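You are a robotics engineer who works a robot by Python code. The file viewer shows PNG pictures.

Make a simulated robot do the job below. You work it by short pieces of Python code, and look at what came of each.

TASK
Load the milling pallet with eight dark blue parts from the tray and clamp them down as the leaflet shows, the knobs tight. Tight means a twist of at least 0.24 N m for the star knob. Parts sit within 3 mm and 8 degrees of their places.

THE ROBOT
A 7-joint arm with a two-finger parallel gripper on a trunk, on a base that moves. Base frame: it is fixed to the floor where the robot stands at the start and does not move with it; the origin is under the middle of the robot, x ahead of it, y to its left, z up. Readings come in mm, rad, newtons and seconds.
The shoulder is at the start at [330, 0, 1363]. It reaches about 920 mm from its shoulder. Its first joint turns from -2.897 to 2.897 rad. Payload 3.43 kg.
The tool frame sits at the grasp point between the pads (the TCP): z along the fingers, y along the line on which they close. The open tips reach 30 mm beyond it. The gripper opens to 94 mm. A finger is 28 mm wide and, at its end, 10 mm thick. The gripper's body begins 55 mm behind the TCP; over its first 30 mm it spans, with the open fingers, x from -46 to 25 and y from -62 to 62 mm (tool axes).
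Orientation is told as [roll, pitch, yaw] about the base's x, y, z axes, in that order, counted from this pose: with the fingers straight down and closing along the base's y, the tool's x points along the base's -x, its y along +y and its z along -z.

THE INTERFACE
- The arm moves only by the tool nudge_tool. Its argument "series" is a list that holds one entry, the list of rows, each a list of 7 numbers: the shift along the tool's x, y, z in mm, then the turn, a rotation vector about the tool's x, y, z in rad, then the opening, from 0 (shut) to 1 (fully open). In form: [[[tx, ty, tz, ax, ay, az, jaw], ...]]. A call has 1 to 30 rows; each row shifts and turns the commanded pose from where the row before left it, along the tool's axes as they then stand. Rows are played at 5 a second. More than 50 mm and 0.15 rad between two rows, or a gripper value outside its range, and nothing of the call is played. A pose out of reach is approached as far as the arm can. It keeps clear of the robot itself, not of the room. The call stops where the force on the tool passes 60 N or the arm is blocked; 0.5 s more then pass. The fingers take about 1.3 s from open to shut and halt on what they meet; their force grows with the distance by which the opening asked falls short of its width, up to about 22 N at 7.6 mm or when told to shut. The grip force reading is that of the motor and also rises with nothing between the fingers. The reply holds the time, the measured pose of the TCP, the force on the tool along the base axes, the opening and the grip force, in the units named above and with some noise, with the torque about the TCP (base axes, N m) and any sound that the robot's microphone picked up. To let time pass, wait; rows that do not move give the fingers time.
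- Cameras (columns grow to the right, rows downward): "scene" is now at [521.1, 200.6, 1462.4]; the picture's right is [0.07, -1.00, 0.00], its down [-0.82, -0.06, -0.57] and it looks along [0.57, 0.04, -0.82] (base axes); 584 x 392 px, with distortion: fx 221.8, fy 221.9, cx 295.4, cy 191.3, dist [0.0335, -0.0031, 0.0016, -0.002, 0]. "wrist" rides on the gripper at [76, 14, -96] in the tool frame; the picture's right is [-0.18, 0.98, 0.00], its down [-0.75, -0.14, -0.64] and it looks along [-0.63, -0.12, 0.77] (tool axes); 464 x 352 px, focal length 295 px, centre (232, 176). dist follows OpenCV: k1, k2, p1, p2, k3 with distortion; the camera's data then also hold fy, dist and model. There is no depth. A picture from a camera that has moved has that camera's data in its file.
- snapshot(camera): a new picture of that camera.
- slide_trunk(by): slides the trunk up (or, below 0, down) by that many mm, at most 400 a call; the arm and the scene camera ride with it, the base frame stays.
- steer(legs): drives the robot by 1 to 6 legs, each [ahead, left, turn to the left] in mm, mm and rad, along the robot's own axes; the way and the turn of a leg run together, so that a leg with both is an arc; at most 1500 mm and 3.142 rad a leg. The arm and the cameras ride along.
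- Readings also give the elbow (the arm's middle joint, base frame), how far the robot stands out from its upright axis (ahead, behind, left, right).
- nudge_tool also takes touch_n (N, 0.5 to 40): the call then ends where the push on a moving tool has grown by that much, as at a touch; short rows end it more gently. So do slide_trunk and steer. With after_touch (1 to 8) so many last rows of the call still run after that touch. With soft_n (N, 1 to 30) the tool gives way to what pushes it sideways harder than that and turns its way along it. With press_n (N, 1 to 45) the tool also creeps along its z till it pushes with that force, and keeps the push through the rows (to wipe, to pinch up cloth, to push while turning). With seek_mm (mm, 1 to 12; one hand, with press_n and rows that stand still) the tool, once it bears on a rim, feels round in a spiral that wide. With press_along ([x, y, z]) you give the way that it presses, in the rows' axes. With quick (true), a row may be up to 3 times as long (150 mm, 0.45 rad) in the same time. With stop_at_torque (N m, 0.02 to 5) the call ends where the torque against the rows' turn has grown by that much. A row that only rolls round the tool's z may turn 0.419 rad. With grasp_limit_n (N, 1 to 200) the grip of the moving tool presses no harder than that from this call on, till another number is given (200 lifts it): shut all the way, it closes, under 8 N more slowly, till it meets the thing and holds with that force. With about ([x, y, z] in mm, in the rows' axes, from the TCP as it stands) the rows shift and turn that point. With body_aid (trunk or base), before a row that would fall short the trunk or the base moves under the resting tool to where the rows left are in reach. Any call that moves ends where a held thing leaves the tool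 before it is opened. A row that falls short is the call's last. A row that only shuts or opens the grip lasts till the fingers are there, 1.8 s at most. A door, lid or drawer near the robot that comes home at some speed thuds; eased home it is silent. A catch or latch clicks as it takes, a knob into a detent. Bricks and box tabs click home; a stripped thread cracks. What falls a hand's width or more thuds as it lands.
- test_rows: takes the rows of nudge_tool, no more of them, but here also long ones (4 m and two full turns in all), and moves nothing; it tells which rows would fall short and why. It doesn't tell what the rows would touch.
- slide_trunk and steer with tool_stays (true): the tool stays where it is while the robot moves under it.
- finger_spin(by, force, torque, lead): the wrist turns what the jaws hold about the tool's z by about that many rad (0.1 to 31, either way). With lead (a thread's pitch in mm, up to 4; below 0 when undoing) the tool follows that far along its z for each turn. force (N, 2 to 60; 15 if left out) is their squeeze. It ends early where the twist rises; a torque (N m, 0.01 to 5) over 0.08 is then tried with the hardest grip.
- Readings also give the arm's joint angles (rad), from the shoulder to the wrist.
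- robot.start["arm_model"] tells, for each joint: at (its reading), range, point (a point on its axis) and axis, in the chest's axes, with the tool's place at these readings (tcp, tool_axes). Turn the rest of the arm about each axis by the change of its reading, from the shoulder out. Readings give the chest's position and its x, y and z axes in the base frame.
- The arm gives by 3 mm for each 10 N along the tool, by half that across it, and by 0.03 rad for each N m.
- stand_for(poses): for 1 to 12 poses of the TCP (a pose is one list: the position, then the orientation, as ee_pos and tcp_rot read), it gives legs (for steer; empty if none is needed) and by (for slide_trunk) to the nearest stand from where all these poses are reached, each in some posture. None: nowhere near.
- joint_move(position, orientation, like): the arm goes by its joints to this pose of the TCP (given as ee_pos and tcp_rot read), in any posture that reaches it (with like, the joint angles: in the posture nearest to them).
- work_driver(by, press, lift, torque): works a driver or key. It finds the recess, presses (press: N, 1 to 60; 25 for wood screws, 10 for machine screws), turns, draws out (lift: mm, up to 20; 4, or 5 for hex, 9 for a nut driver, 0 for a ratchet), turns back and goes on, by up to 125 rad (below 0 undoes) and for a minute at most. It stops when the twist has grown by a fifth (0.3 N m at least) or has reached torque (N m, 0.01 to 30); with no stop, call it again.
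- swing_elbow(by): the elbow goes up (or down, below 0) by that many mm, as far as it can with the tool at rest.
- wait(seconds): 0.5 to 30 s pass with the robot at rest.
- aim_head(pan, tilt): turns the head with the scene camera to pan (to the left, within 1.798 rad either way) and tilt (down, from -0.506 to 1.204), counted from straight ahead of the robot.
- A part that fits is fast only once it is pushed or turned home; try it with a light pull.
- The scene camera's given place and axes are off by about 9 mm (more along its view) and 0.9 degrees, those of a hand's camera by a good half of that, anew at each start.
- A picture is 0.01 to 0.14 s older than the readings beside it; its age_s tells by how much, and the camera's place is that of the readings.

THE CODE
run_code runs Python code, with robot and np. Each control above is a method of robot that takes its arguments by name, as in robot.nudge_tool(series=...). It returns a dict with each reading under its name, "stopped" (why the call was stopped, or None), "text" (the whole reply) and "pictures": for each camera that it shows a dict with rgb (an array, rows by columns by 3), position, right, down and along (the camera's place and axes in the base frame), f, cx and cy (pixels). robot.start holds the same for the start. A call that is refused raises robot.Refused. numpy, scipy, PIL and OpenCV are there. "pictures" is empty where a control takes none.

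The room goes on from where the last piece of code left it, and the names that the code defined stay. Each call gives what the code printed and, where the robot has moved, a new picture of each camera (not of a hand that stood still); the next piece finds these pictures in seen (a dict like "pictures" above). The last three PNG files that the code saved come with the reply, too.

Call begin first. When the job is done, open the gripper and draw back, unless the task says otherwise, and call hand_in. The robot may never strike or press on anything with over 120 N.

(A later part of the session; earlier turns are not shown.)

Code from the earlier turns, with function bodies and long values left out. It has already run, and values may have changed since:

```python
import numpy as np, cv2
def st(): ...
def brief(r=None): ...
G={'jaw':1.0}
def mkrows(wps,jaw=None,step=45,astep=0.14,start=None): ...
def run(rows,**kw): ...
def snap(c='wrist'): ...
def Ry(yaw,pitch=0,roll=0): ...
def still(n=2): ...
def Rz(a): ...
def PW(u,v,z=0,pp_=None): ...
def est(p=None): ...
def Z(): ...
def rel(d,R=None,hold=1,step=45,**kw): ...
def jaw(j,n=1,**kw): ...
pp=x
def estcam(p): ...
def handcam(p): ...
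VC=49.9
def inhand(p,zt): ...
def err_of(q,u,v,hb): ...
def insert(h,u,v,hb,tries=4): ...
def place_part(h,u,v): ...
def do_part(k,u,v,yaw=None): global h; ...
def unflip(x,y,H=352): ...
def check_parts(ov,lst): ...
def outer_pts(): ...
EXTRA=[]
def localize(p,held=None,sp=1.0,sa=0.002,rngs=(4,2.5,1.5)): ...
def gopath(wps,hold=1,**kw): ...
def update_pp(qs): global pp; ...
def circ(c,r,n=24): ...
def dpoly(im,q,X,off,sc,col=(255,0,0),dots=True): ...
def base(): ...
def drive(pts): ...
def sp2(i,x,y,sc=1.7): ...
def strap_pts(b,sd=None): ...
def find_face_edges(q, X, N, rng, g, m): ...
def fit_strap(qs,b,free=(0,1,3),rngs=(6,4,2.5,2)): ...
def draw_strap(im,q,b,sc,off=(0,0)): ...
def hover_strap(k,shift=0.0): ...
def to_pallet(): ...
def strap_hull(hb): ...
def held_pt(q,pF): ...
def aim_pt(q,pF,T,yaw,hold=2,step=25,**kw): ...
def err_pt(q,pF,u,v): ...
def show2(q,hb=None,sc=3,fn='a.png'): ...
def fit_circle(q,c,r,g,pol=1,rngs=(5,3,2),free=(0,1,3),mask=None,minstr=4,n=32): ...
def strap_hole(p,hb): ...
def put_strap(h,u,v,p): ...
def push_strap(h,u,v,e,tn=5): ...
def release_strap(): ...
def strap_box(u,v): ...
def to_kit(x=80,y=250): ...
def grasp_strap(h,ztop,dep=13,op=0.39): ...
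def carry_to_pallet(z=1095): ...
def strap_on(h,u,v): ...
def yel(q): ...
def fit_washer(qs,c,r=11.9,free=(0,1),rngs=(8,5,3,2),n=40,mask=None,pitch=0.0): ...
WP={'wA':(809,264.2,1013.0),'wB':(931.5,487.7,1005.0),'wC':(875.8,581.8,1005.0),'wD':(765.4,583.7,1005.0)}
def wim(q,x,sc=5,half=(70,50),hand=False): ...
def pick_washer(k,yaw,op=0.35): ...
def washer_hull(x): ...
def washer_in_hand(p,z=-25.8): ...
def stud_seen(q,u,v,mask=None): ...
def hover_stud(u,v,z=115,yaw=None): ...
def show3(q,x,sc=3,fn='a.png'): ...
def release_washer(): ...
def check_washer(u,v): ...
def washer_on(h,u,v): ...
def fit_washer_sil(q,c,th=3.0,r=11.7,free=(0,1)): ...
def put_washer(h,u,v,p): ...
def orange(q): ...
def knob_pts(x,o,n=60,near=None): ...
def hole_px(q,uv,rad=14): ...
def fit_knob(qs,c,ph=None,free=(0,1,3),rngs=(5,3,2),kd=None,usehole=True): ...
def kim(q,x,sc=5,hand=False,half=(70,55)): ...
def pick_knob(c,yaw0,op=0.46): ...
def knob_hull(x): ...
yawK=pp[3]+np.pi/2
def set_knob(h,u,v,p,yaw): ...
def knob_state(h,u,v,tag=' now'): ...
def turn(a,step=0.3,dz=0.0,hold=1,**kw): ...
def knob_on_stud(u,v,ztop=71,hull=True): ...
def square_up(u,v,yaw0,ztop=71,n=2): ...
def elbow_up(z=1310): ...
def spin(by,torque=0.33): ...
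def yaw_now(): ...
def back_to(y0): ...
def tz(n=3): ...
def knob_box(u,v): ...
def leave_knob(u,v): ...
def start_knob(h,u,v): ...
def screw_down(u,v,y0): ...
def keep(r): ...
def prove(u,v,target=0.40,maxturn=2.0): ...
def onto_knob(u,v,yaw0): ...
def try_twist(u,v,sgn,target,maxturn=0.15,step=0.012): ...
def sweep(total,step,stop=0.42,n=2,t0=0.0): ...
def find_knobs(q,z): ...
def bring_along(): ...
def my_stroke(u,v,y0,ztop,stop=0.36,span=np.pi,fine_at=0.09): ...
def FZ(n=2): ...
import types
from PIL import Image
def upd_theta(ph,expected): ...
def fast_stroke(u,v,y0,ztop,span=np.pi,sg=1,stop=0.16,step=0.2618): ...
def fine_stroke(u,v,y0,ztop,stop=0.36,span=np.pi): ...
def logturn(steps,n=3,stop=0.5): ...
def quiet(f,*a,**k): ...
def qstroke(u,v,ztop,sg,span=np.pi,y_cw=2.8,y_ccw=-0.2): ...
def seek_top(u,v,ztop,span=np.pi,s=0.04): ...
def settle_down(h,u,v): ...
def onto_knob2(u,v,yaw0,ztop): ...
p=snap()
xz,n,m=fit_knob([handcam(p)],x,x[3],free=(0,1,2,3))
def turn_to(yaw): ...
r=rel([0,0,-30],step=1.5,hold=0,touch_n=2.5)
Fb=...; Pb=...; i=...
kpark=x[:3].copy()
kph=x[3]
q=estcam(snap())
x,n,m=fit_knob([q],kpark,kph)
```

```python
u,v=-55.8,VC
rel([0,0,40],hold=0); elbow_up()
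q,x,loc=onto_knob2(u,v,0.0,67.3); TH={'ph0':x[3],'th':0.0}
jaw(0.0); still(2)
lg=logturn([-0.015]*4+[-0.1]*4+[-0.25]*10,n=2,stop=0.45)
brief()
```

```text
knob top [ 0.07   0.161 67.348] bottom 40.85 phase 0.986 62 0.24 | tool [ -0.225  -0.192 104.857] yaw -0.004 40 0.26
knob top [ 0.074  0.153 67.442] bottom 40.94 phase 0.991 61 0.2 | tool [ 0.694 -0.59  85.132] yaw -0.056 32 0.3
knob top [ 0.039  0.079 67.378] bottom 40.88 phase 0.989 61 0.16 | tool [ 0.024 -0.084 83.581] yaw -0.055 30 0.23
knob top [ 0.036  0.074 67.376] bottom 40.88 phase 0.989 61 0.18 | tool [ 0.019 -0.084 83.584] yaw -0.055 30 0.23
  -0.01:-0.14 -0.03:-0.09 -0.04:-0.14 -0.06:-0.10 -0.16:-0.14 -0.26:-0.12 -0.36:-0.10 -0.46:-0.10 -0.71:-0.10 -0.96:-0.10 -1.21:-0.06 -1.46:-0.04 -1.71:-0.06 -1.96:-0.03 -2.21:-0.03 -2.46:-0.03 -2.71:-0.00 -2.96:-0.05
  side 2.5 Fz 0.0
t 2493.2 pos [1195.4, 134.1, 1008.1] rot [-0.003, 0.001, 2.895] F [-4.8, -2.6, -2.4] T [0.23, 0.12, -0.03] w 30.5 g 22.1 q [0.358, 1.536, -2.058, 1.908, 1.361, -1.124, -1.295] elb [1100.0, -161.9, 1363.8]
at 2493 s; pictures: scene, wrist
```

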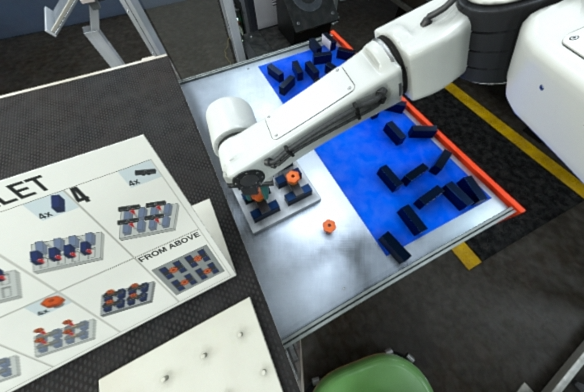

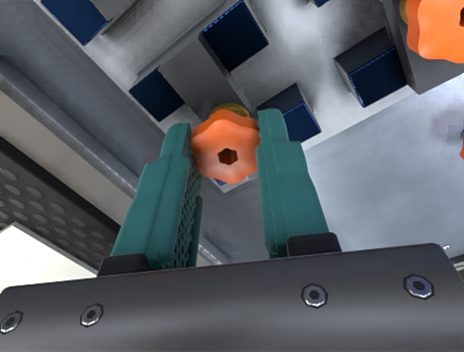

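```python
zt=68.0
for i in range(7):
    r,zt=qstroke(u,v,zt,-1)
    if r.get('stopped'): break
def take_off(u,v,zt):
    jaw(0.5); back_to(-0.5); q,x,loc=square_up(u,v,-0.5,zt,n=2); zt_=loc[2]-(q['P'][2]-pp[2])
    r=keep(robot.finger_spin(by=-6.0,lead=-1.25)); print(r['text'].split('\n')[-3:])
    assert 'come off' in r['stopped']
    G['jaw']=0.0; still(2); brief()
    r=run([[0,0,-2,0,0,0,0.0]]*8+[Z()],touch_n=5); assert not r.get('stopped')
    p=snap(); x,n,m=fit_knob([handcam(p)],[0,0,zt_],0.0); print('in hand',x[:4],n,round(m,2))
    xz,n,m=fit_knob([handcam(p)],x,x[3],free=(0,1,2,3)); print('free z',xz[:4],n,round(m,2)); assert n>30
    run([[0,0,-10,0,0,0,0.0]]*4+[Z()]); brief()
    return {'hx':x,'xz':xz}
h=take_off(u,v,zt)
```

```text
theta -2.95 -> -6.09 top 67.71 T 0.03 F [-2.0, -1.3, 2.1]
  theta -6.1 -> -9.24 top 68.08 T 0.03 F [-0.8, -0.8, 0.6]
  theta -9.25 -> -12.4 top 69.0 T -0.03 F [0.9, 2.4, -0.5]
  theta -12.4 -> -15.54 top 69.31 T 0.0 F [-3.1, 4.4, 0.7]
  theta -15.56 -> -18.7 top 70.24 T 0.0 F [1.8, -2.2, -2.0]
  theta -18.73 -> -21.87 top 70.82 T -0.02 F [1.2, 3.0, 0.4]
  theta -21.91 -> -25.05 top 71.55 T -0.05 F [-3.9, -0.8, 0.5]
knob top [ 0.1    0.165 72.23 ] bottom 45.73 phase 0.939 63 0.43 | tool [ 0.599 -0.126 89.344] yaw -0.141 39 0.26
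knob top [ 0.061  0.11  72.271] bottom 45.77 phase 0.936 62 0.37 | tool [-0.338  0.254 88.183] yaw -0.103 39 0.35
knob top [ 0.061  0.11  72.266] bottom 45.77 phase 0.936 62 0.36 | tool [-0.336  0.25  88.18 ] yaw -0.103 39 0.34
STOPPED: it has come off its thread and is still held
['fingers rolled: -4.363', 'strokes: 2', 'stopped: it has come off its thread and is still held']
t 2574.3 pos [1196.6, 133.2, 1017.2] rot [-0.005, 0.002, -2.024] F [0.4, -0.7, -0.9] T [0.01, 0.01, 0.03] w 30.5 g 21.7 q [0.363, 1.529, -2.044, 1.908, 1.365, -1.138, -2.667] elb [1103.4, -166.3, 1369.3]
in hand [  0.196   0.074 -15.914   0.03 ] 43 0.86
free z [  1.754  -0.321 -18.653   1.045] 44 0.27
t 2577.5 pos [1195.5, 133.3, 1074.0] rot [-0.005, 0.002, -2.024] F [0.0, -0.8, -0.8] T [0.01, -0.01, 0.0] w 30.5 g 21.4 q [0.394, 1.611, -1.95, 1.979, 1.457, -1.204, -2.669] elb [1102.5, -178.0, 1401.6]
at 2578 s; pictures: scene, wrist
```

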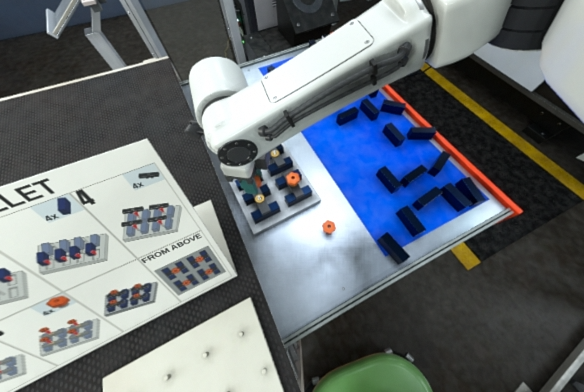

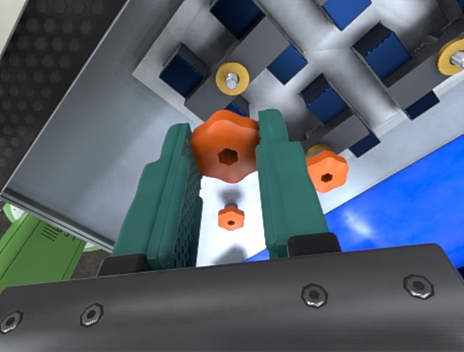

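```python
turn_to(yawK); elbow_up()
EXTRA[:]=EXTRA[:4]+[knob_box(55.8,VC),knob_box(-55.8,-VC)]
u,v=55.8,-VC
gopath([(PW(u,v,140),yawK)],hold=3); p=snap()
h['hx']=(h['hx']+np.r_[h['xz'][:3],h['hx'][3:]])/2
e=set_knob(h,u,v,p,yawK)
```

```text
low [ 0.006 -0.173 57.894] 37 0.33 [-0.234  1.049  0.023] [ 0.001 -0.002  1.776]
STOPPED: stopped in row 8: the force on the tool changed by as much as was asked; the commanded pos
 now [-1.337 -0.034 49.827] 39 0.35 yaw 1.776 F [-0.8, -0.6, 1.0] T [0.0, 0.01, -0.01] w 30.5 q7 -0.679
at 2586 s; pictures: scene, wrist
```

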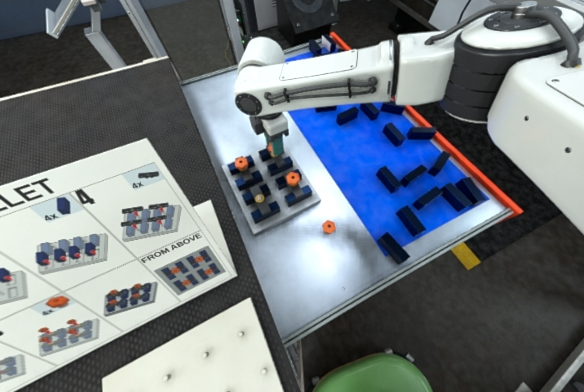

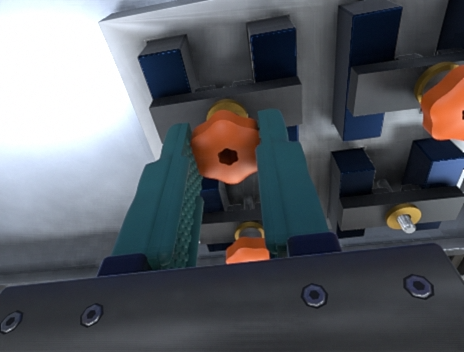

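```python
def settle_down(h,u,v):
    for i in range(20):
        run([[0,0,0.5,0,0,0,0.0],Z()]); Fb,Tb,Pb=FZ(2)
        if Fb[2]>2.2: break
    print(i,Fb,Tb); return knob_state(h,u,v)
d=Rz(pp[3])@np.array([1.0,0,0]); rel(d,hold=2); e=knob_state(h,u,v)
e=settle_down(h,u,v)
if e[2]<47.5:
    jaw(0.5); still(3); q,x,loc=knob_on_stud(u,v,72.8)
```

```text
now [ 0.292  0.353 49.208] 40 0.35 yaw 1.776 F [0.0, -0.5, -0.3] T [0.01, 0.02, 0.0] w 30.5 q7 -0.682
3 [-0.1  1.6  3.9] [ 0.07  0.04 -0.03]
 now [ 0.107  0.779 48.503] 40 0.3 yaw 1.775 F [-0.1, 1.6, 3.9] T [0.07, 0.04, -0.03] w 30.5 q7 -0.684
at 2592 s; pictures: scene, wrist
```

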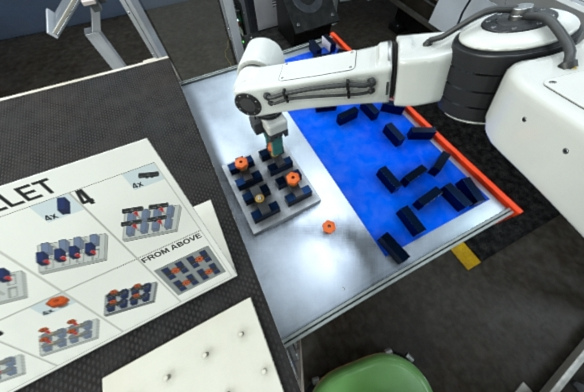

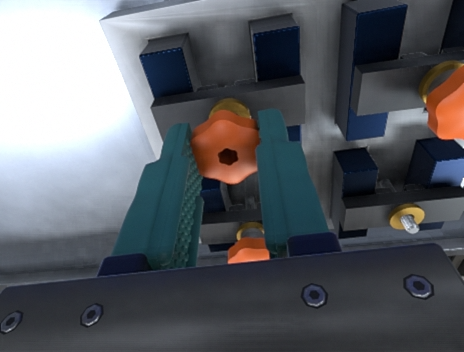

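```python
q,x,loc=knob_on_stud(u,v,73.5)
if loc[2]<75.5:
    jaw(0.5); still(3); q,x,loc=knob_on_stud(u,v,72.8)
```

```text
knob top [-0.077  0.015 76.207] bottom 49.71 phase 0.726 43 0.2 | tool [-0.114 -1.107 92.631] yaw 1.775 40 0.33
at 2592 s; pictures: none, as the robot has not moved
```

```python
d=Rz(pp[3])@np.array([0,0.8,0.8]); rel(d,hold=2); e=knob_state(h,u,v)
e=settle_down(h,u,v); q,x,loc=knob_on_stud(u,v,73.5)
```

```text
now [-0.264  0.924 48.045] 35 0.22 yaw 1.776 F [0.6, 0.4, 0.6] T [0.08, 0.03, 0.06] w 30.5 q7 -0.681
9 [-1.   2.5  3. ] [ 0.02  0.05 -0.01]
 now [ 0.17   1.562 44.179] 39 0.26 yaw 1.777 F [-1.0, 2.5, 3.0] T [0.02, 0.05, -0.01] w 30.5 q7 -0.686
knob top [-0.259  0.052 72.697] bottom 46.2 phase 0.735 43 0.3 | tool [-0.159 -0.35  88.164] yaw 1.776 36 0.28
at 2604 s; pictures: scene, wrist
```

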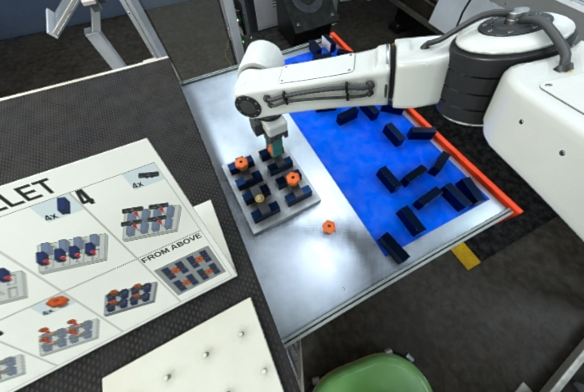

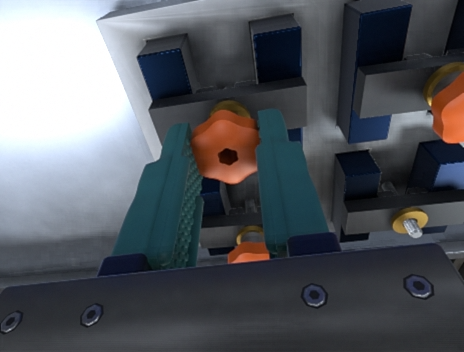

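```python
def run_down(u,v):
    global TH
    jaw(0.5); still(2); q,x,loc=knob_on_stud(u,v,72.8); TH={'ph0':x[3],'th':0.0}; zt=72.6
    for i in range(8):
        r,zt=qstroke(u,v,zt,1,span=np.pi if i<7 else np.pi*2/3)
        if r.get('stopped'): raise RuntimeError('early stop')
    return zt
zt=run_down(u,v)
lg,zt=fine_stroke(u,v,2.8,zt,stop=0.38,span=1.6)
```

```text
knob top [-0.106  0.021 72.966] bottom 46.47 phase 0.74 62 0.29 | tool [ 0.262 -0.278 87.84 ] yaw 1.777 41 0.23
  theta 0.01 -> 3.15 top 72.92 T -0.02 F [2.0, -1.0, 1.5]
  theta 3.14 -> 6.29 top 72.24 T -0.02 F [-0.7, 0.6, 0.6]
  theta 6.28 -> 9.43 top 71.57 T 0.03 F [3.5, 0.2, 0.7]
  theta 9.43 -> 12.58 top 70.87 T 0.04 F [3.7, -0.1, -0.6]
  theta 12.57 -> 15.72 top 70.32 T -0.01 F [5.1, 0.5, 0.2]
  theta 15.7 -> 18.84 top 69.64 T 0.0 F [-0.9, 0.7, 0.6]
  theta 18.84 -> 21.98 top 68.93 T 0.02 F [2.5, -2.6, 0.4]
  theta 21.95 -> 24.05 top 68.53 T 0.06 F [2.6, -2.3, -0.1]
knob top [-0.067 -0.081 67.818] bottom 41.32 phase 0.779 61 0.39 | tool [-0.943  0.353 82.614] yaw 2.858 59 0.17
knob top [-0.021 -0.026 67.94 ] bottom 41.44 phase 0.775 61 0.39 | tool [ 0.656 -0.214 83.929] yaw 2.873 59 0.18
  24.17:0.06 24.29:0.08 24.35:0.06 24.47:0.07 24.53:0.08 24.59:0.05 24.71:0.12 24.77:0.13 24.83:0.18 24.86:0.22 24.89:0.22 24.92:0.26 24.95:0.28 24.98:0.31 25.01:0.37 25.04:0.35 25.07:0.40
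  side 3.5 Fz 1.4
at 2702 s; pictures: scene, wrist
```

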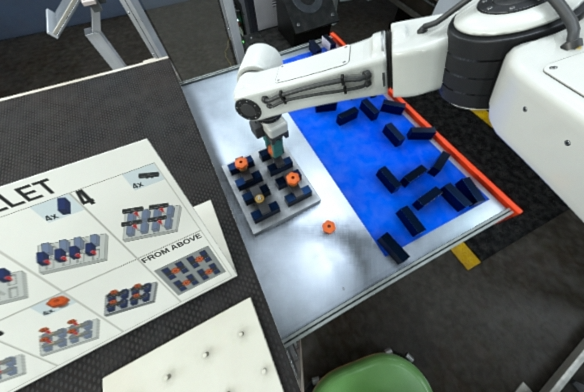

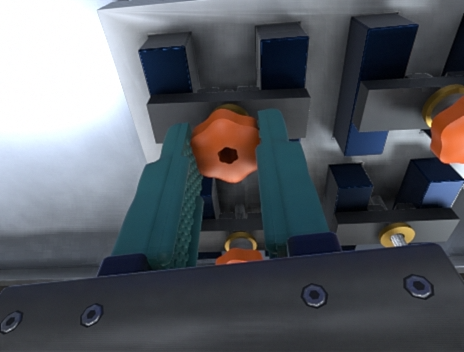

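```python
jaw(0.5); still(2); leave_knob(u,v); elbow_up()
import os,glob
print(os.getcwd(),sorted(glob.glob('*.png')))
for k in ['STR','WB','WP','K1','KNOWN','KK','SD','SB','BD','PD','KD','k4']:
    print(k,str(globals().get(k))[:600])
pics=[k for k,v_ in globals().items() if isinstance(v_,dict) and 'rgb' in v_]
print(pics)
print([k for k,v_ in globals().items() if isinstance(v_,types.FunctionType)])
```

```text
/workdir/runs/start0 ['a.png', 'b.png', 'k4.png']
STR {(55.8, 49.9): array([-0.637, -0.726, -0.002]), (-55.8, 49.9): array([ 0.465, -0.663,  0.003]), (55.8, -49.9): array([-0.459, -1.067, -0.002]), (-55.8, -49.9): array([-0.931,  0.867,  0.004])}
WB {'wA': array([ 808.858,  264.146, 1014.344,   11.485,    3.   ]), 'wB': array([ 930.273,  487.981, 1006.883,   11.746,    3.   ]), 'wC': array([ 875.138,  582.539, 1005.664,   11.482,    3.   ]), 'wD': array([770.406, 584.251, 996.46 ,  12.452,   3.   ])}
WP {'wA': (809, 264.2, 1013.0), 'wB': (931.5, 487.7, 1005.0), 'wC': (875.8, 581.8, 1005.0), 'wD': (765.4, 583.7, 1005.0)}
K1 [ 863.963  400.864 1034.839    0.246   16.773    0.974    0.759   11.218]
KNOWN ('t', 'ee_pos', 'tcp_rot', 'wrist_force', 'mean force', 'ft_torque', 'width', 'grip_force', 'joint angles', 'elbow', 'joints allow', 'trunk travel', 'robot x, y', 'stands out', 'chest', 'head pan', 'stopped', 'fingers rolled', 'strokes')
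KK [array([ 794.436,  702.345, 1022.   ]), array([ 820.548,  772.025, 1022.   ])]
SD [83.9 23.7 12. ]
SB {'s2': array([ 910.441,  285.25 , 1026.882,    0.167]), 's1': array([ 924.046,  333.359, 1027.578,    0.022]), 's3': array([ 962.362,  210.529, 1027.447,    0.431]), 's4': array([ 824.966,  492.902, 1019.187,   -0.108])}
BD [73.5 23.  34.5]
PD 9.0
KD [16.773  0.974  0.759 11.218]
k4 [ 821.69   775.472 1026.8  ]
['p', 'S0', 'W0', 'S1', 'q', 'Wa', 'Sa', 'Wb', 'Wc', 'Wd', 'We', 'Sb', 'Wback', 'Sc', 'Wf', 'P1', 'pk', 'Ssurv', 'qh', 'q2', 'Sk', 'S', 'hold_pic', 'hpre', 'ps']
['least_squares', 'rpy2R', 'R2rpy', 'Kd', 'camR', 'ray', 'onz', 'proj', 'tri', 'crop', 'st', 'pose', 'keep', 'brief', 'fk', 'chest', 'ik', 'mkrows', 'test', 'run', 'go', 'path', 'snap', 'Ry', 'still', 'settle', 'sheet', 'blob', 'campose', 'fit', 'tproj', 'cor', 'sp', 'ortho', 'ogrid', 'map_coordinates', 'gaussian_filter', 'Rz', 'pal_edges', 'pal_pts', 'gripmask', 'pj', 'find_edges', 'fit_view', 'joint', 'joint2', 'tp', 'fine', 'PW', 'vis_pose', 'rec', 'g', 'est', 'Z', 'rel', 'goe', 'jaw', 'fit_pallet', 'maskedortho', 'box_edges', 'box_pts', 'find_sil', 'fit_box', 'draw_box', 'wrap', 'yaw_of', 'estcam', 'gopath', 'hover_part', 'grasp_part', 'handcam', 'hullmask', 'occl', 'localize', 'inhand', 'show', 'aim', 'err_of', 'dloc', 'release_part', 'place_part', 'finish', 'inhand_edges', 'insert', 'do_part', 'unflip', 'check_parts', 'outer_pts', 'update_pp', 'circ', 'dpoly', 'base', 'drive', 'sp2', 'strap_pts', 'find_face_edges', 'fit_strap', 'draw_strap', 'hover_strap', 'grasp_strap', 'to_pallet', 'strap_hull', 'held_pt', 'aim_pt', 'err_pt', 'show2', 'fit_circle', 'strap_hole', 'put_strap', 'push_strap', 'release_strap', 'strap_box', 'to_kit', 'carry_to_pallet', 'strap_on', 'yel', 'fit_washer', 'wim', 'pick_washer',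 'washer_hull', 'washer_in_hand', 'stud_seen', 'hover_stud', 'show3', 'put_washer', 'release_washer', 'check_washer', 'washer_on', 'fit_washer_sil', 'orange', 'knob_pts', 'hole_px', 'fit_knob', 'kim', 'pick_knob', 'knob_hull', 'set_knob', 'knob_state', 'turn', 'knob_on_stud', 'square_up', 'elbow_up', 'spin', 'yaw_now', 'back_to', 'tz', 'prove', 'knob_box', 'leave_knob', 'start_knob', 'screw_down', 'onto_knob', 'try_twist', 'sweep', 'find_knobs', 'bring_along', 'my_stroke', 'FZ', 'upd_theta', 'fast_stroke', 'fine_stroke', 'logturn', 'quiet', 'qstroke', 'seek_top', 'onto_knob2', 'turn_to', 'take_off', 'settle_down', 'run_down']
at 2705 s; pictures: scene, wrist
```

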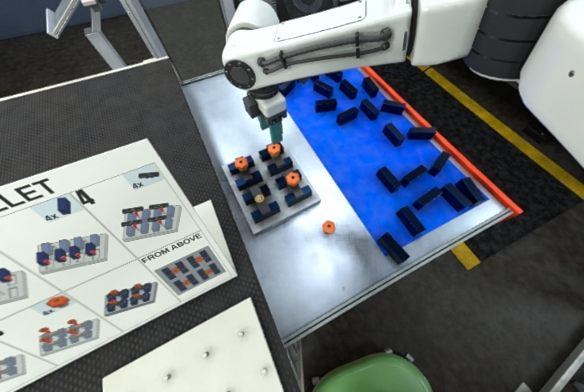

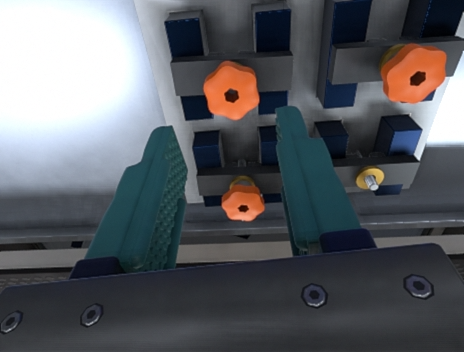

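```python
ims=[]
for k in ['W0','Wa','Wb','Wc','Wd','We','Wback','Wf','P1','pk','hold_pic','hpre']:
    im=np.ascontiguousarray(globals()[k]['rgb']).copy(); im=cv2.resize(im,(464,352)); cv2.putText(im,k,(5,20),0,.7,(255,0,0),2); ims.append(im)
Image.fromarray(np.vstack([np.hstack(ims[i:i+4]) for i in range(0,12,4)])).save('a.png')
ims=[]
for k in ['S0','S1','Sa','Sb','Sc','Ssurv']:
    im=np.ascontiguousarray(globals()[k]['rgb']).copy(); im=cv2.resize(im,(584,392)); cv2.putText(im,k,(5,20),0,.7,(255,0,0),2); ims.append(im)
Image.fromarray(np.vstack([np.hstack(ims[i:i+3]) for i in range(0,6,3)])).save('b.png')
```

```text
at 2705 s; pictures: a.png, b.png
```

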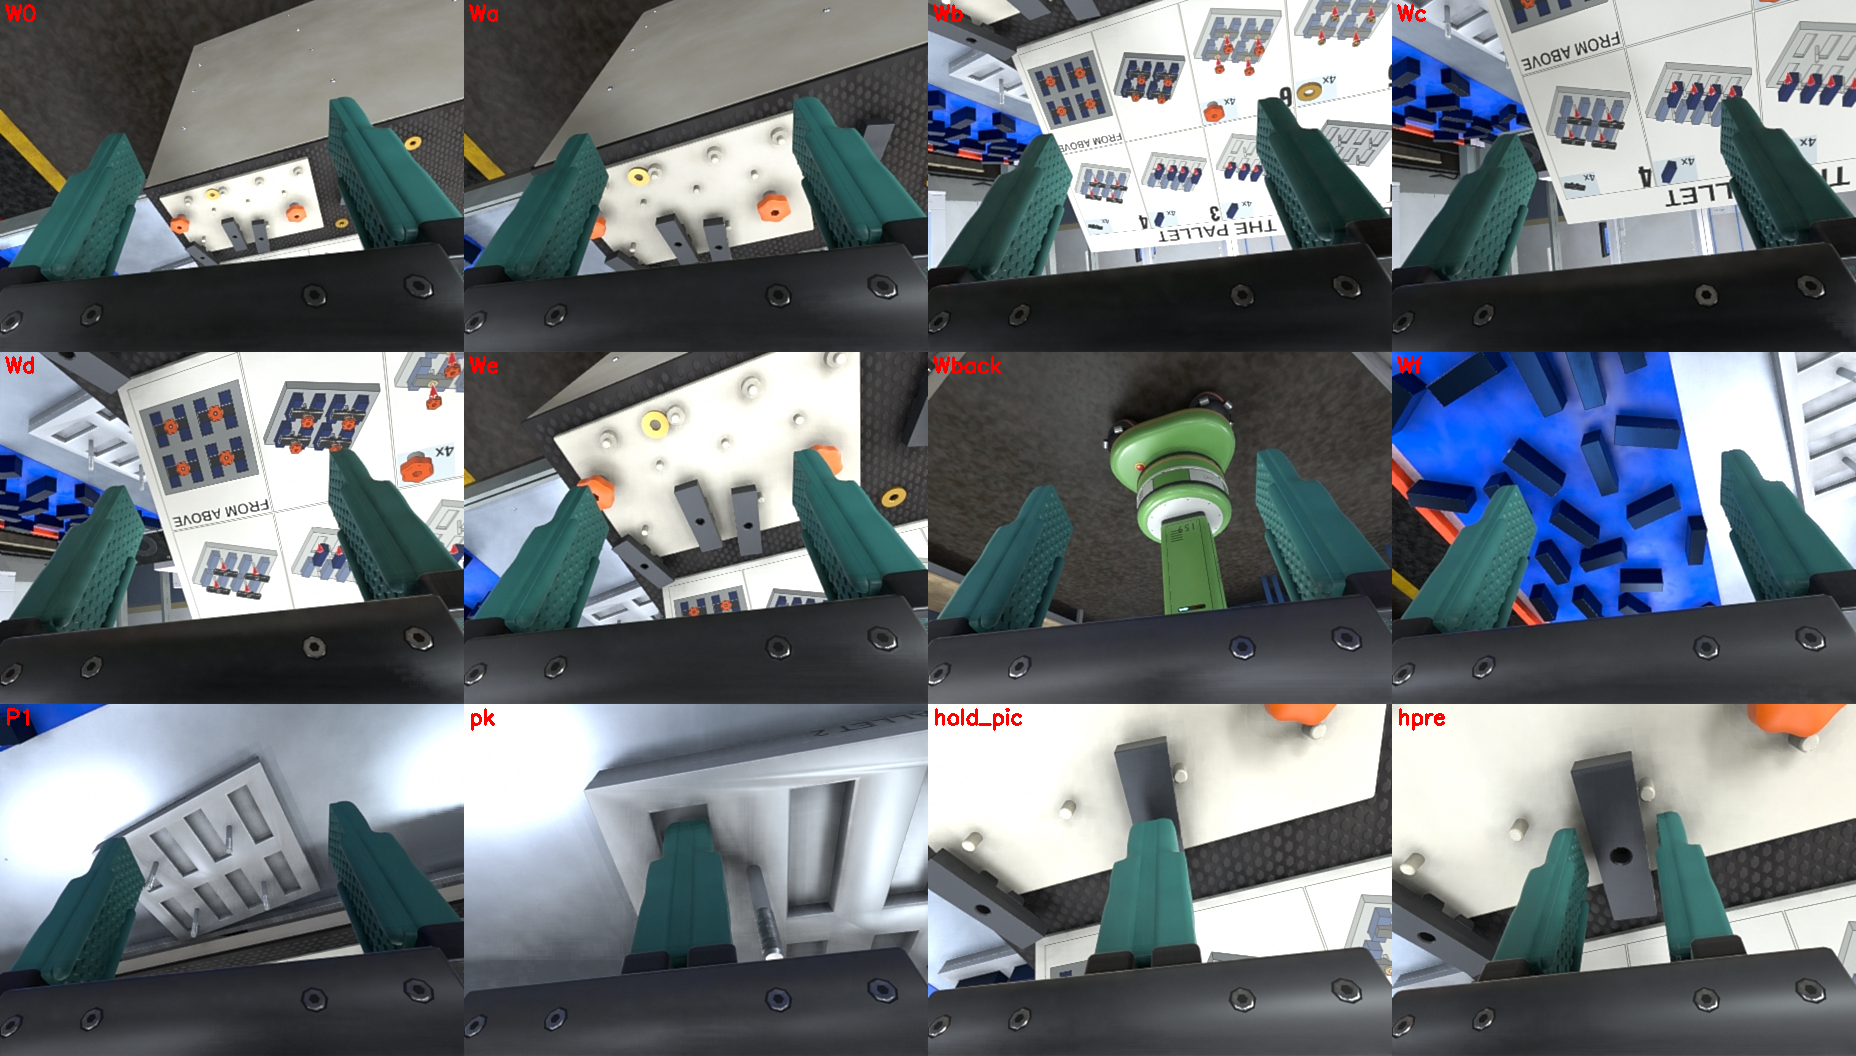

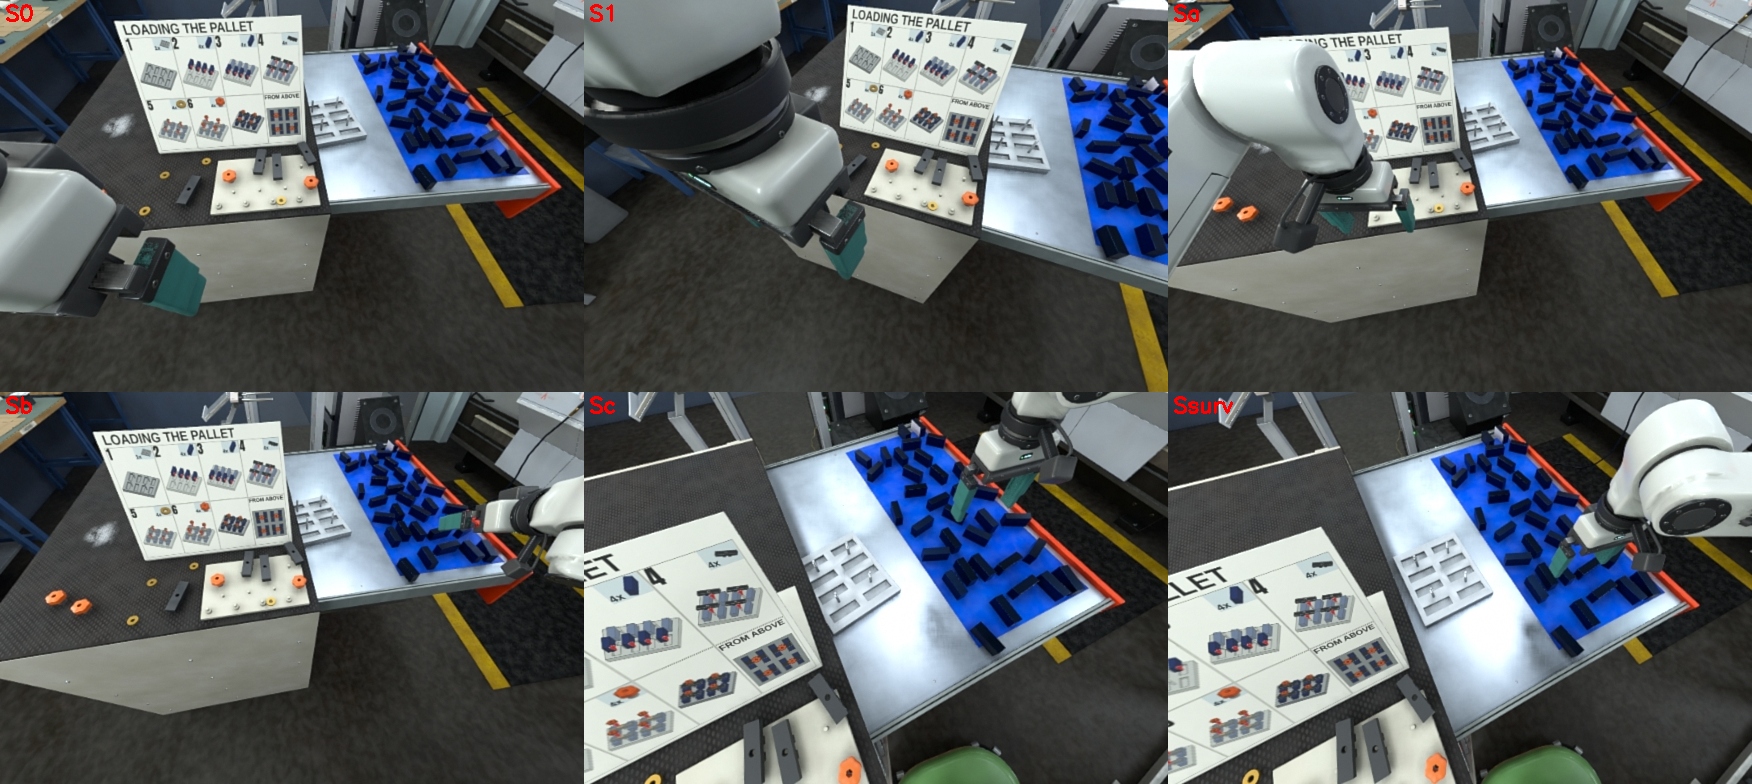

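```python
G['jaw']=1.0
u,v=-55.8,VC
gopath([(PW(u,v-40,135),yawK),(PW(u,v,100),yawK)],hold=3)
im=check_washer(u,v); Image.fromarray(im).save('a.png')
```

```text
washer on pallet [ 0.307  1.099 39.533] 33 0.14
at 2707 s; pictures: scene, wrist, a.png
```

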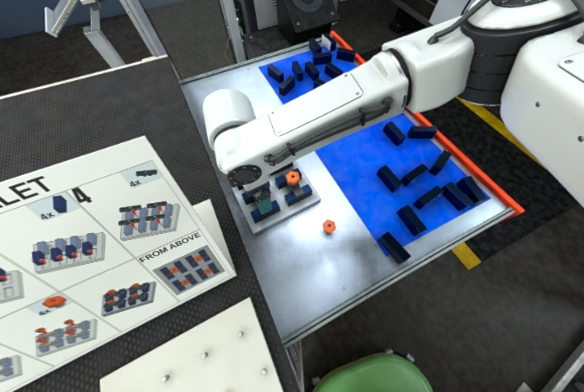

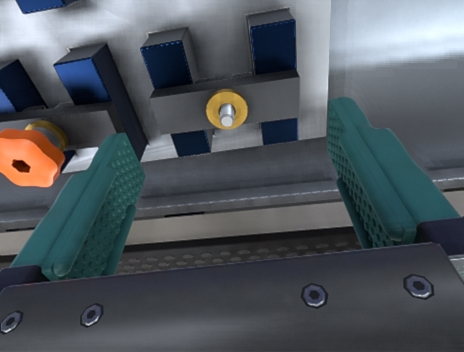

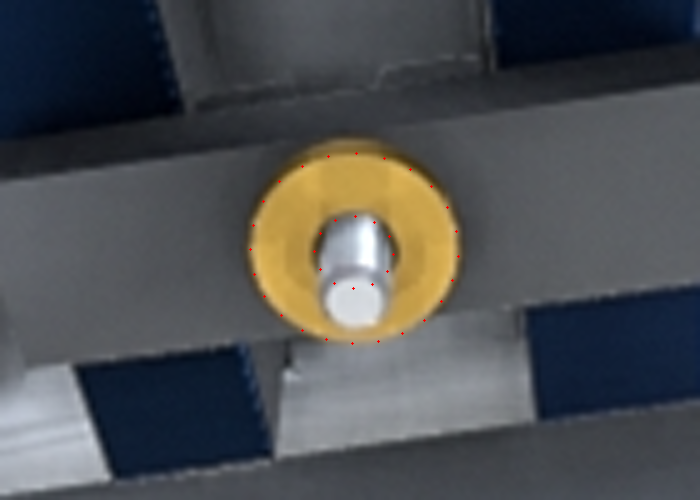

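```python
u,v=-55.8,-VC
rel([0,0,30],hold=0); elbow_up()
q,x,loc=onto_knob2(u,v,0.0,67.3); TH={'ph0':x[3],'th':0.0}
jaw(0.0); still(2)
lg=logturn([-0.015]*2+[-0.1]*2+[-0.25]*11,n=1,stop=0.45)
zt=68.0
for i in range(7):
    r,zt=qstroke(u,v,zt,-1)
    if r.get('stopped'): break
h=take_off(u,v,zt)
```

```text
knob top [ 0.059  0.137 67.143] bottom 40.64 phase 1.039 62 0.25 | tool [ -0.942   0.741 104.767] yaw -0.003 51 0.16
knob top [ 0.075  0.178 67.268] bottom 40.77 phase 1.038 62 0.33 | tool [ 0.227 -0.301 84.472] yaw -0.001 38 0.19
knob top [ 0.076  0.179 67.265] bottom 40.76 phase 1.036 62 0.32 | tool [ 0.229 -0.298 84.463] yaw -0.001 38 0.19
  -0.01:-0.17 -0.03:-0.15 -0.13:-0.18 -0.23:-0.09 -0.48:-0.11 -0.73:-0.08 -0.98:-0.12 -1.23:-0.09 -1.48:-0.12 -1.73:-0.09 -1.98:-0.09 -2.23:-0.04 -2.48:-0.08 -2.73:-0.06 -2.98:-0.06
  side 3.3 Fz -0.1
  theta -2.99 -> -6.13 top 67.39 T -0.04 F [-3.3, 1.2, -2.4]
  theta -6.15 -> -9.29 top 68.09 T -0.02 F [-2.6, 0.7, -2.1]
  theta -9.31 -> -12.45 top 68.77 T 0.0 F [-2.5, 0.4, -2.7]
  theta -12.48 -> -15.62 top 69.43 T -0.02 F [-5.2, -1.9, 0.6]
  theta -15.65 -> -18.79 top 70.0 T 0.02 F [-0.7, -2.2, 0.3]
  theta -18.8 -> -21.94 top 70.81 T -0.02 F [0.5, 3.4, -1.3]
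  theta -21.96 -> -25.11 top 71.31 T -0.02 F [-4.0, -3.1, 2.5]
knob top [ 0.154  0.315 71.845] bottom 45.35 phase 1.033 63 0.39 | tool [ 0.503  0.735 88.745] yaw -0.04 42 0.2
knob top [ 0.099  0.223 71.936] bottom 45.44 phase 1.032 62 0.39 | tool [-0.416  0.342 87.076] yaw -0.012 40 0.18
knob top [ 0.064  0.144 71.942] bottom 45.44 phase 1.034 62 0.29 | tool [-0.499  0.289 87.151] yaw -0.013 38 0.14
STOPPED: it has come off its thread and is still held
['fingers rolled: -4.014', 'strokes: 2', 'stopped: it has come off its thread and is still held']
t 2808.0 pos [1214.7, 34.3, 1016.7] rot [0.0, 0.003, -2.28] F [-0.1, -0.6, 0.1] T [0.02, -0.01, -0.03] w 30.7 g 21.4 q [0.59, 1.602, -2.039, 1.99, 1.398, -1.129, -2.578] elb [1074.4, -244.3, 1368.9]
in hand [ -0.273  -0.082 -15.209   0.013] 42 0.75
free z [  1.126  -0.385 -17.981   0.006] 46 0.17
t 2811.2 pos [1215.2, 34.2, 1073.9] rot [0.0, 0.003, -2.28] F [0.2, 0.4, -0.2] T [0.03, 0.0, -0.03] w 30.7 g 21.8 q [0.621, 1.684, -1.937, 2.047, 1.501, -1.192, -2.592] elb [1066.1, -251.5, 1401.0]
at 2811 s; pictures: scene, wrist
```

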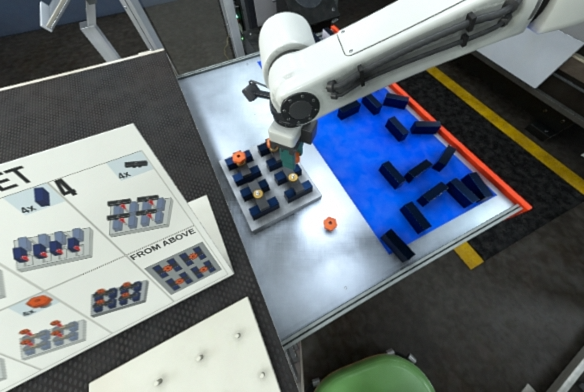

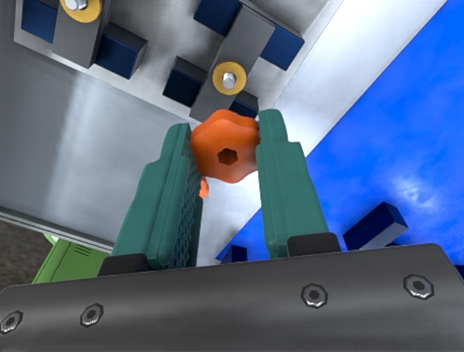

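```python
PARK={'k1':(kpark.copy(),kph)}
def park_knob(name,u_,v_,yaw=0.9):
    turn_to(yaw); elbow_up()
    gopath([(PW(u_,v_,140),yaw),(PW(u_,v_,60),yaw)],hold=1); elbow_up()
    r=rel([0,0,-26],step=5,hold=0,touch_n=2.5); assert not r.get('stopped')
    r=rel([0,0,-22],step=1.5,hold=0,touch_n=2.5); assert r.get('stopped')
    for i in range(14):
        Fb,Tb,Pb=FZ(2)
        if Fb[2]>1.5: break
        run([[0,0,0.5,0,0,0,0.0],Z()])
    print(i,Fb,Pb)
    jaw(0.5); still(2)
    q=estcam(snap()); x,n,m=fit_knob([q],np.r_[q['P'][:2],kpark[2]]); print(x[:4],n,m,q['P']); PARK[name]=(x[:3].copy(),x[3])
    rel([0,0,25],step=8,hold=0); rel([0,0,100],hold=1)
park_knob('k3',-265,-80)
EXTRA[:]=EXTRA[:4]+[knob_box(55.8,VC),knob_box(55.8,-VC)]
```

```text
Traceback (most recent call last):
  File "code158", line 15, in <module>
    park_knob('k3',-265,-80)
    ~~~~~~~~~^^^^^^^^^^^^^^^
  File "code158", line 4, in park_knob
    gopath([(PW(u_,v_,140),yaw),(PW(u_,v_,60),yaw)],hold=1); elbow_up()
    ~~~~~~^^^^^^^^^^^^^^^^^^^^^^^^^^^^^^^^^^^^^^^^^^^^^^^^^
  File "code63", line 14, in gopath
    if 'every' not in t: raise RuntimeError(t)
                         ^^^^^^^^^^^^^^^^^^^^^
RuntimeError: would fall short: row 7, 8 (row 7: joint 4 at its end (1 is at the shoulder); short by 16.0 mm and 0.0 rad; another posture of the arm reaches the last pose; with body_aid the robot looks for a place from which the rows are in reach)
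at 2814 s; pictures: scene, wrist
```

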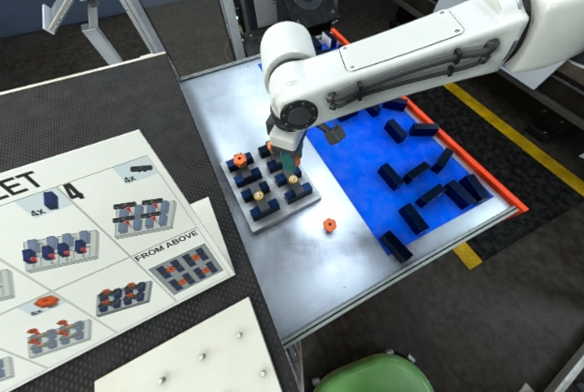

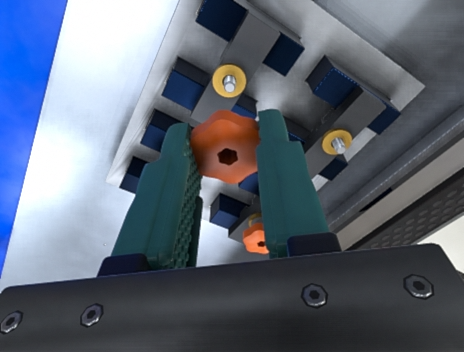

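```python
park_knob('k3',-195,-15,yaw=yawK)
EXTRA[:]=EXTRA[:4]+[knob_box(55.8,VC),knob_box(55.8,-VC)]
```

```text
STOPPED: stopped in row 12: the force on the tool changed by as much as was asked; the commanded po
0 [-1.  -0.2  2. ] [1072.6   42.8  945.5]
[1071.988   42.152  927.391    0.735] 62 0.4747543920321535 [1072.246   42.044  945.242]
at 2826 s; pictures: scene, wrist
```

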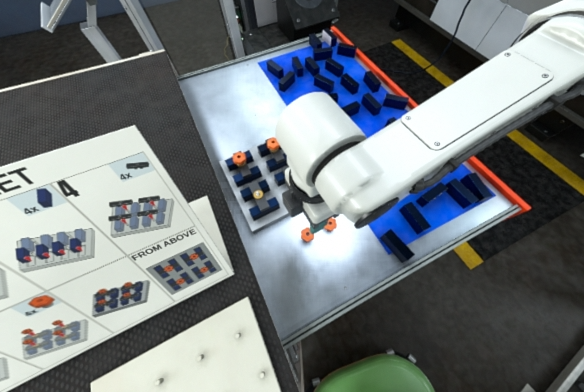

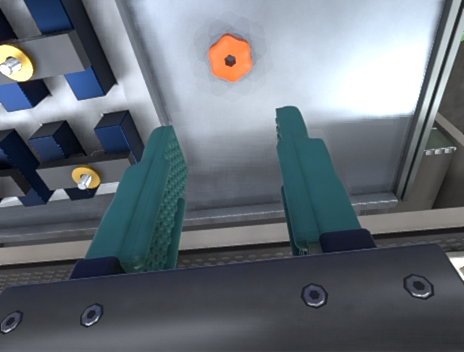

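```python
def pick_washer_stud(u,v,op=0.35):
    h={}; G['jaw']=op; P_,_=est()
    gopath([((P_[0],P_[1],max(P_[2],PW(0,0,130)[2])),yaw_now()),(PW(u,v,130),yawK),(PW(u,v,92),yawK)],hold=2)
    for it in range(3):
        q=localize(snap(),sp=1.5); tl=Rz(pp[3]).T@(q['P']-PW(u,v,0)); print(' tool',tl,q['n'],round(q['m'],2))
        if it>0 and np.abs(tl[:2]).max()<0.5: break
        run(mkrows([(PW(u,v,76),Ry(yawK))],start=(q['P'],q['R']),step=8)+[Z()]*2)
    x,n,m=fit_washer([q],PW(u,v,41),rngs=(4,3,2)); print(' washer',Rz(pp[3]).T@(x[:3]-PW(u,v,0)),n,round(m,2))
    r=rel([0,0,-12],hold=0,step=1.5,touch_n=2.5)
    if not r.get('stopped'): raise RuntimeError('no touch')
    q=localize(snap(),sp=1.5); tl=Rz(pp[3]).T@(q['P']-PW(u,v,0)); print(' tool at touch',tl,st()['wrist_force'])
    if tl[2]-30>39.6: 
        run([[0,0,tl[2]-68.6,0,0,0,op],Z(),Z()]); q=localize(snap(),sp=1.5); tl=Rz(pp[3]).T@(q['P']-PW(u,v,0)); print(' tool',tl,st()['wrist_force'])
    h['tl']=tl
    jaw(0.0); still(3); h['w']=st()['width']; print('grip',st()['width'],st()['grip_force'],st()['wrist_force'])
    if not 20<h['w']<26: raise RuntimeError('odd width')
    r=run([[0,0,-1.5,0,0,0,0.0]]*13+[Z()],touch_n=5); print(r.get('stopped'),st()['width'])
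    keep(robot.wait(seconds=1)); h['held']=snap()
    h['x0']=washer_in_hand(h['held'],z=41-tl[2]); return h
hw=pick_washer_stud(-55.8,VC)
Image.fromarray(wim(hw['held'],hw['x0'],hand=True)).save('a.png')
```

```text
tool [-1.949  0.611 91.171] 30 0.16
 tool [ 1.044 -0.252 75.791] 27 0.19
 tool [-0.07  -0.543 76.273] 27 0.21
 washer [ 0.106  0.368 41.   ] 32 0.36
STOPPED: stopped in row 8: the force on the tool changed by as much as was asked; the commanded pos
 tool at touch [ 0.855  0.607 66.503] [-1.7, -0.8, 2.1]
grip 21.3 21.9 [-0.4, -0.5, 1.6]
None 21.3
washer [ -0.017   0.436 -25.503] 15 0.21 hole [ -0.477   0.112 -25.503   4.278] 32 0.28
at 2839 s; pictures: scene, wrist, a.png
```

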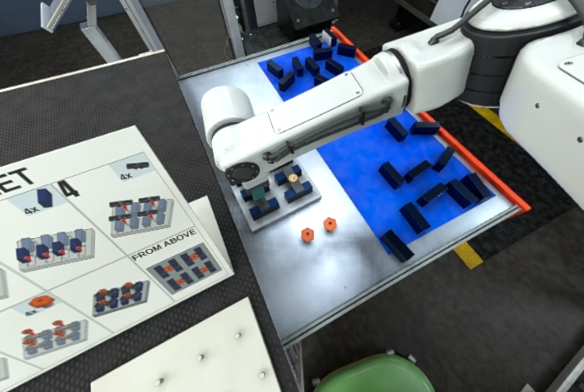

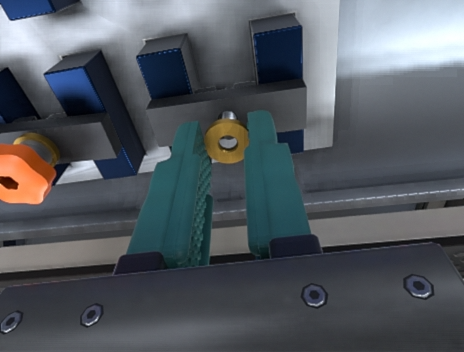

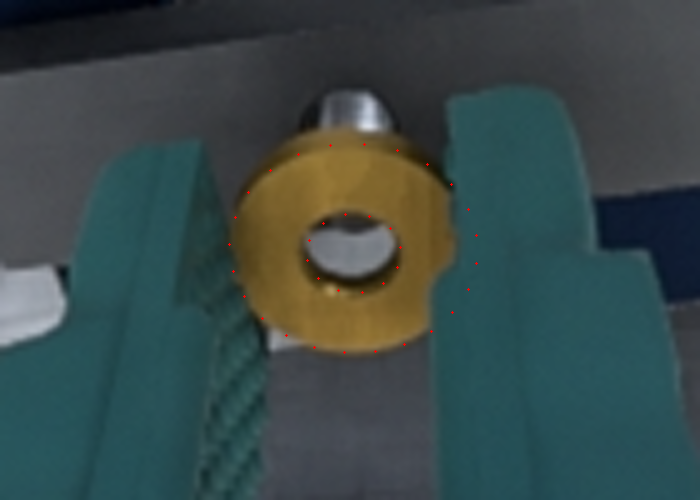

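```python
rel([0,0,45],step=12,hold=0); elbow_up()
gopath([(PW(-190,-135,130),yawK),(PW(-190,-135,45),yawK)],hold=1); elbow_up(); print(st()['width'])
r=rel([0,0,-26],step=5,hold=0,touch_n=2.5); assert not r.get('stopped')
r=rel([0,0,-22],step=1.5,hold=0,touch_n=2.5); assert r.get('stopped'); brief()
jaw(0.35); still(2); q=estcam(snap()); ztab=q['P'][2]-28.8
rel([0,0,25],step=10,hold=2); q=estcam(snap()); x,n,m=fit_washer([q],np.r_[q['P'][:2],ztab+3]); print(x,n,m); WP['wp']=tuple(x[:3])
Image.fromarray(wim(q,x)).save('b.png')
rel([0,0,90],hold=0); elbow_up()
hw=pick_washer_stud(-55.8,-VC)
Image.fromarray(wim(hw['held'],hw['x0'],hand=True)).save('a.png')
```

```text
21.3
STOPPED: stopped in row 10: the force on the tool changed by as much as was asked; the commanded po
t 2846.7 pos [1100.9, -74.6, 929.7] rot [0.0, 0.001, 1.775] F [0.0, -0.2, 0.9] T [0.01, -0.03, 0.01] w 21.3 g 21.9 q [1.012, 1.374, -2.25, 2.236, 0.962, -1.201, -0.37] elb [959.7, -350.7, 1274.4]
[1100.812  -73.628  904.171   11.9      0.   ] 34 0.5375349218486623
 tool [-0.146  1.237 92.916] 42 0.19
 tool [-0.52  -0.622 74.86 ] 36 0.19
 tool [ 0.253  0.164 75.71 ] 35 0.23
 washer [-0.066 -0.119 41.   ] 30 0.3
STOPPED: stopped in row 8: the force on the tool changed by as much as was asked; the commanded pos
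 tool at touch [ 0.382  0.387 66.31 ] [-1.4, -0.8, 0.7]
grip 22.0 22.1 [0.1, 0.5, 1.3]
None 22.0
washer [  0.239   0.451 -25.31 ] 17 0.3 hole [ -0.175   0.101 -25.31    4.363] 32 0.27
at 2862 s; pictures: scene, wrist, b.png, a.png
```

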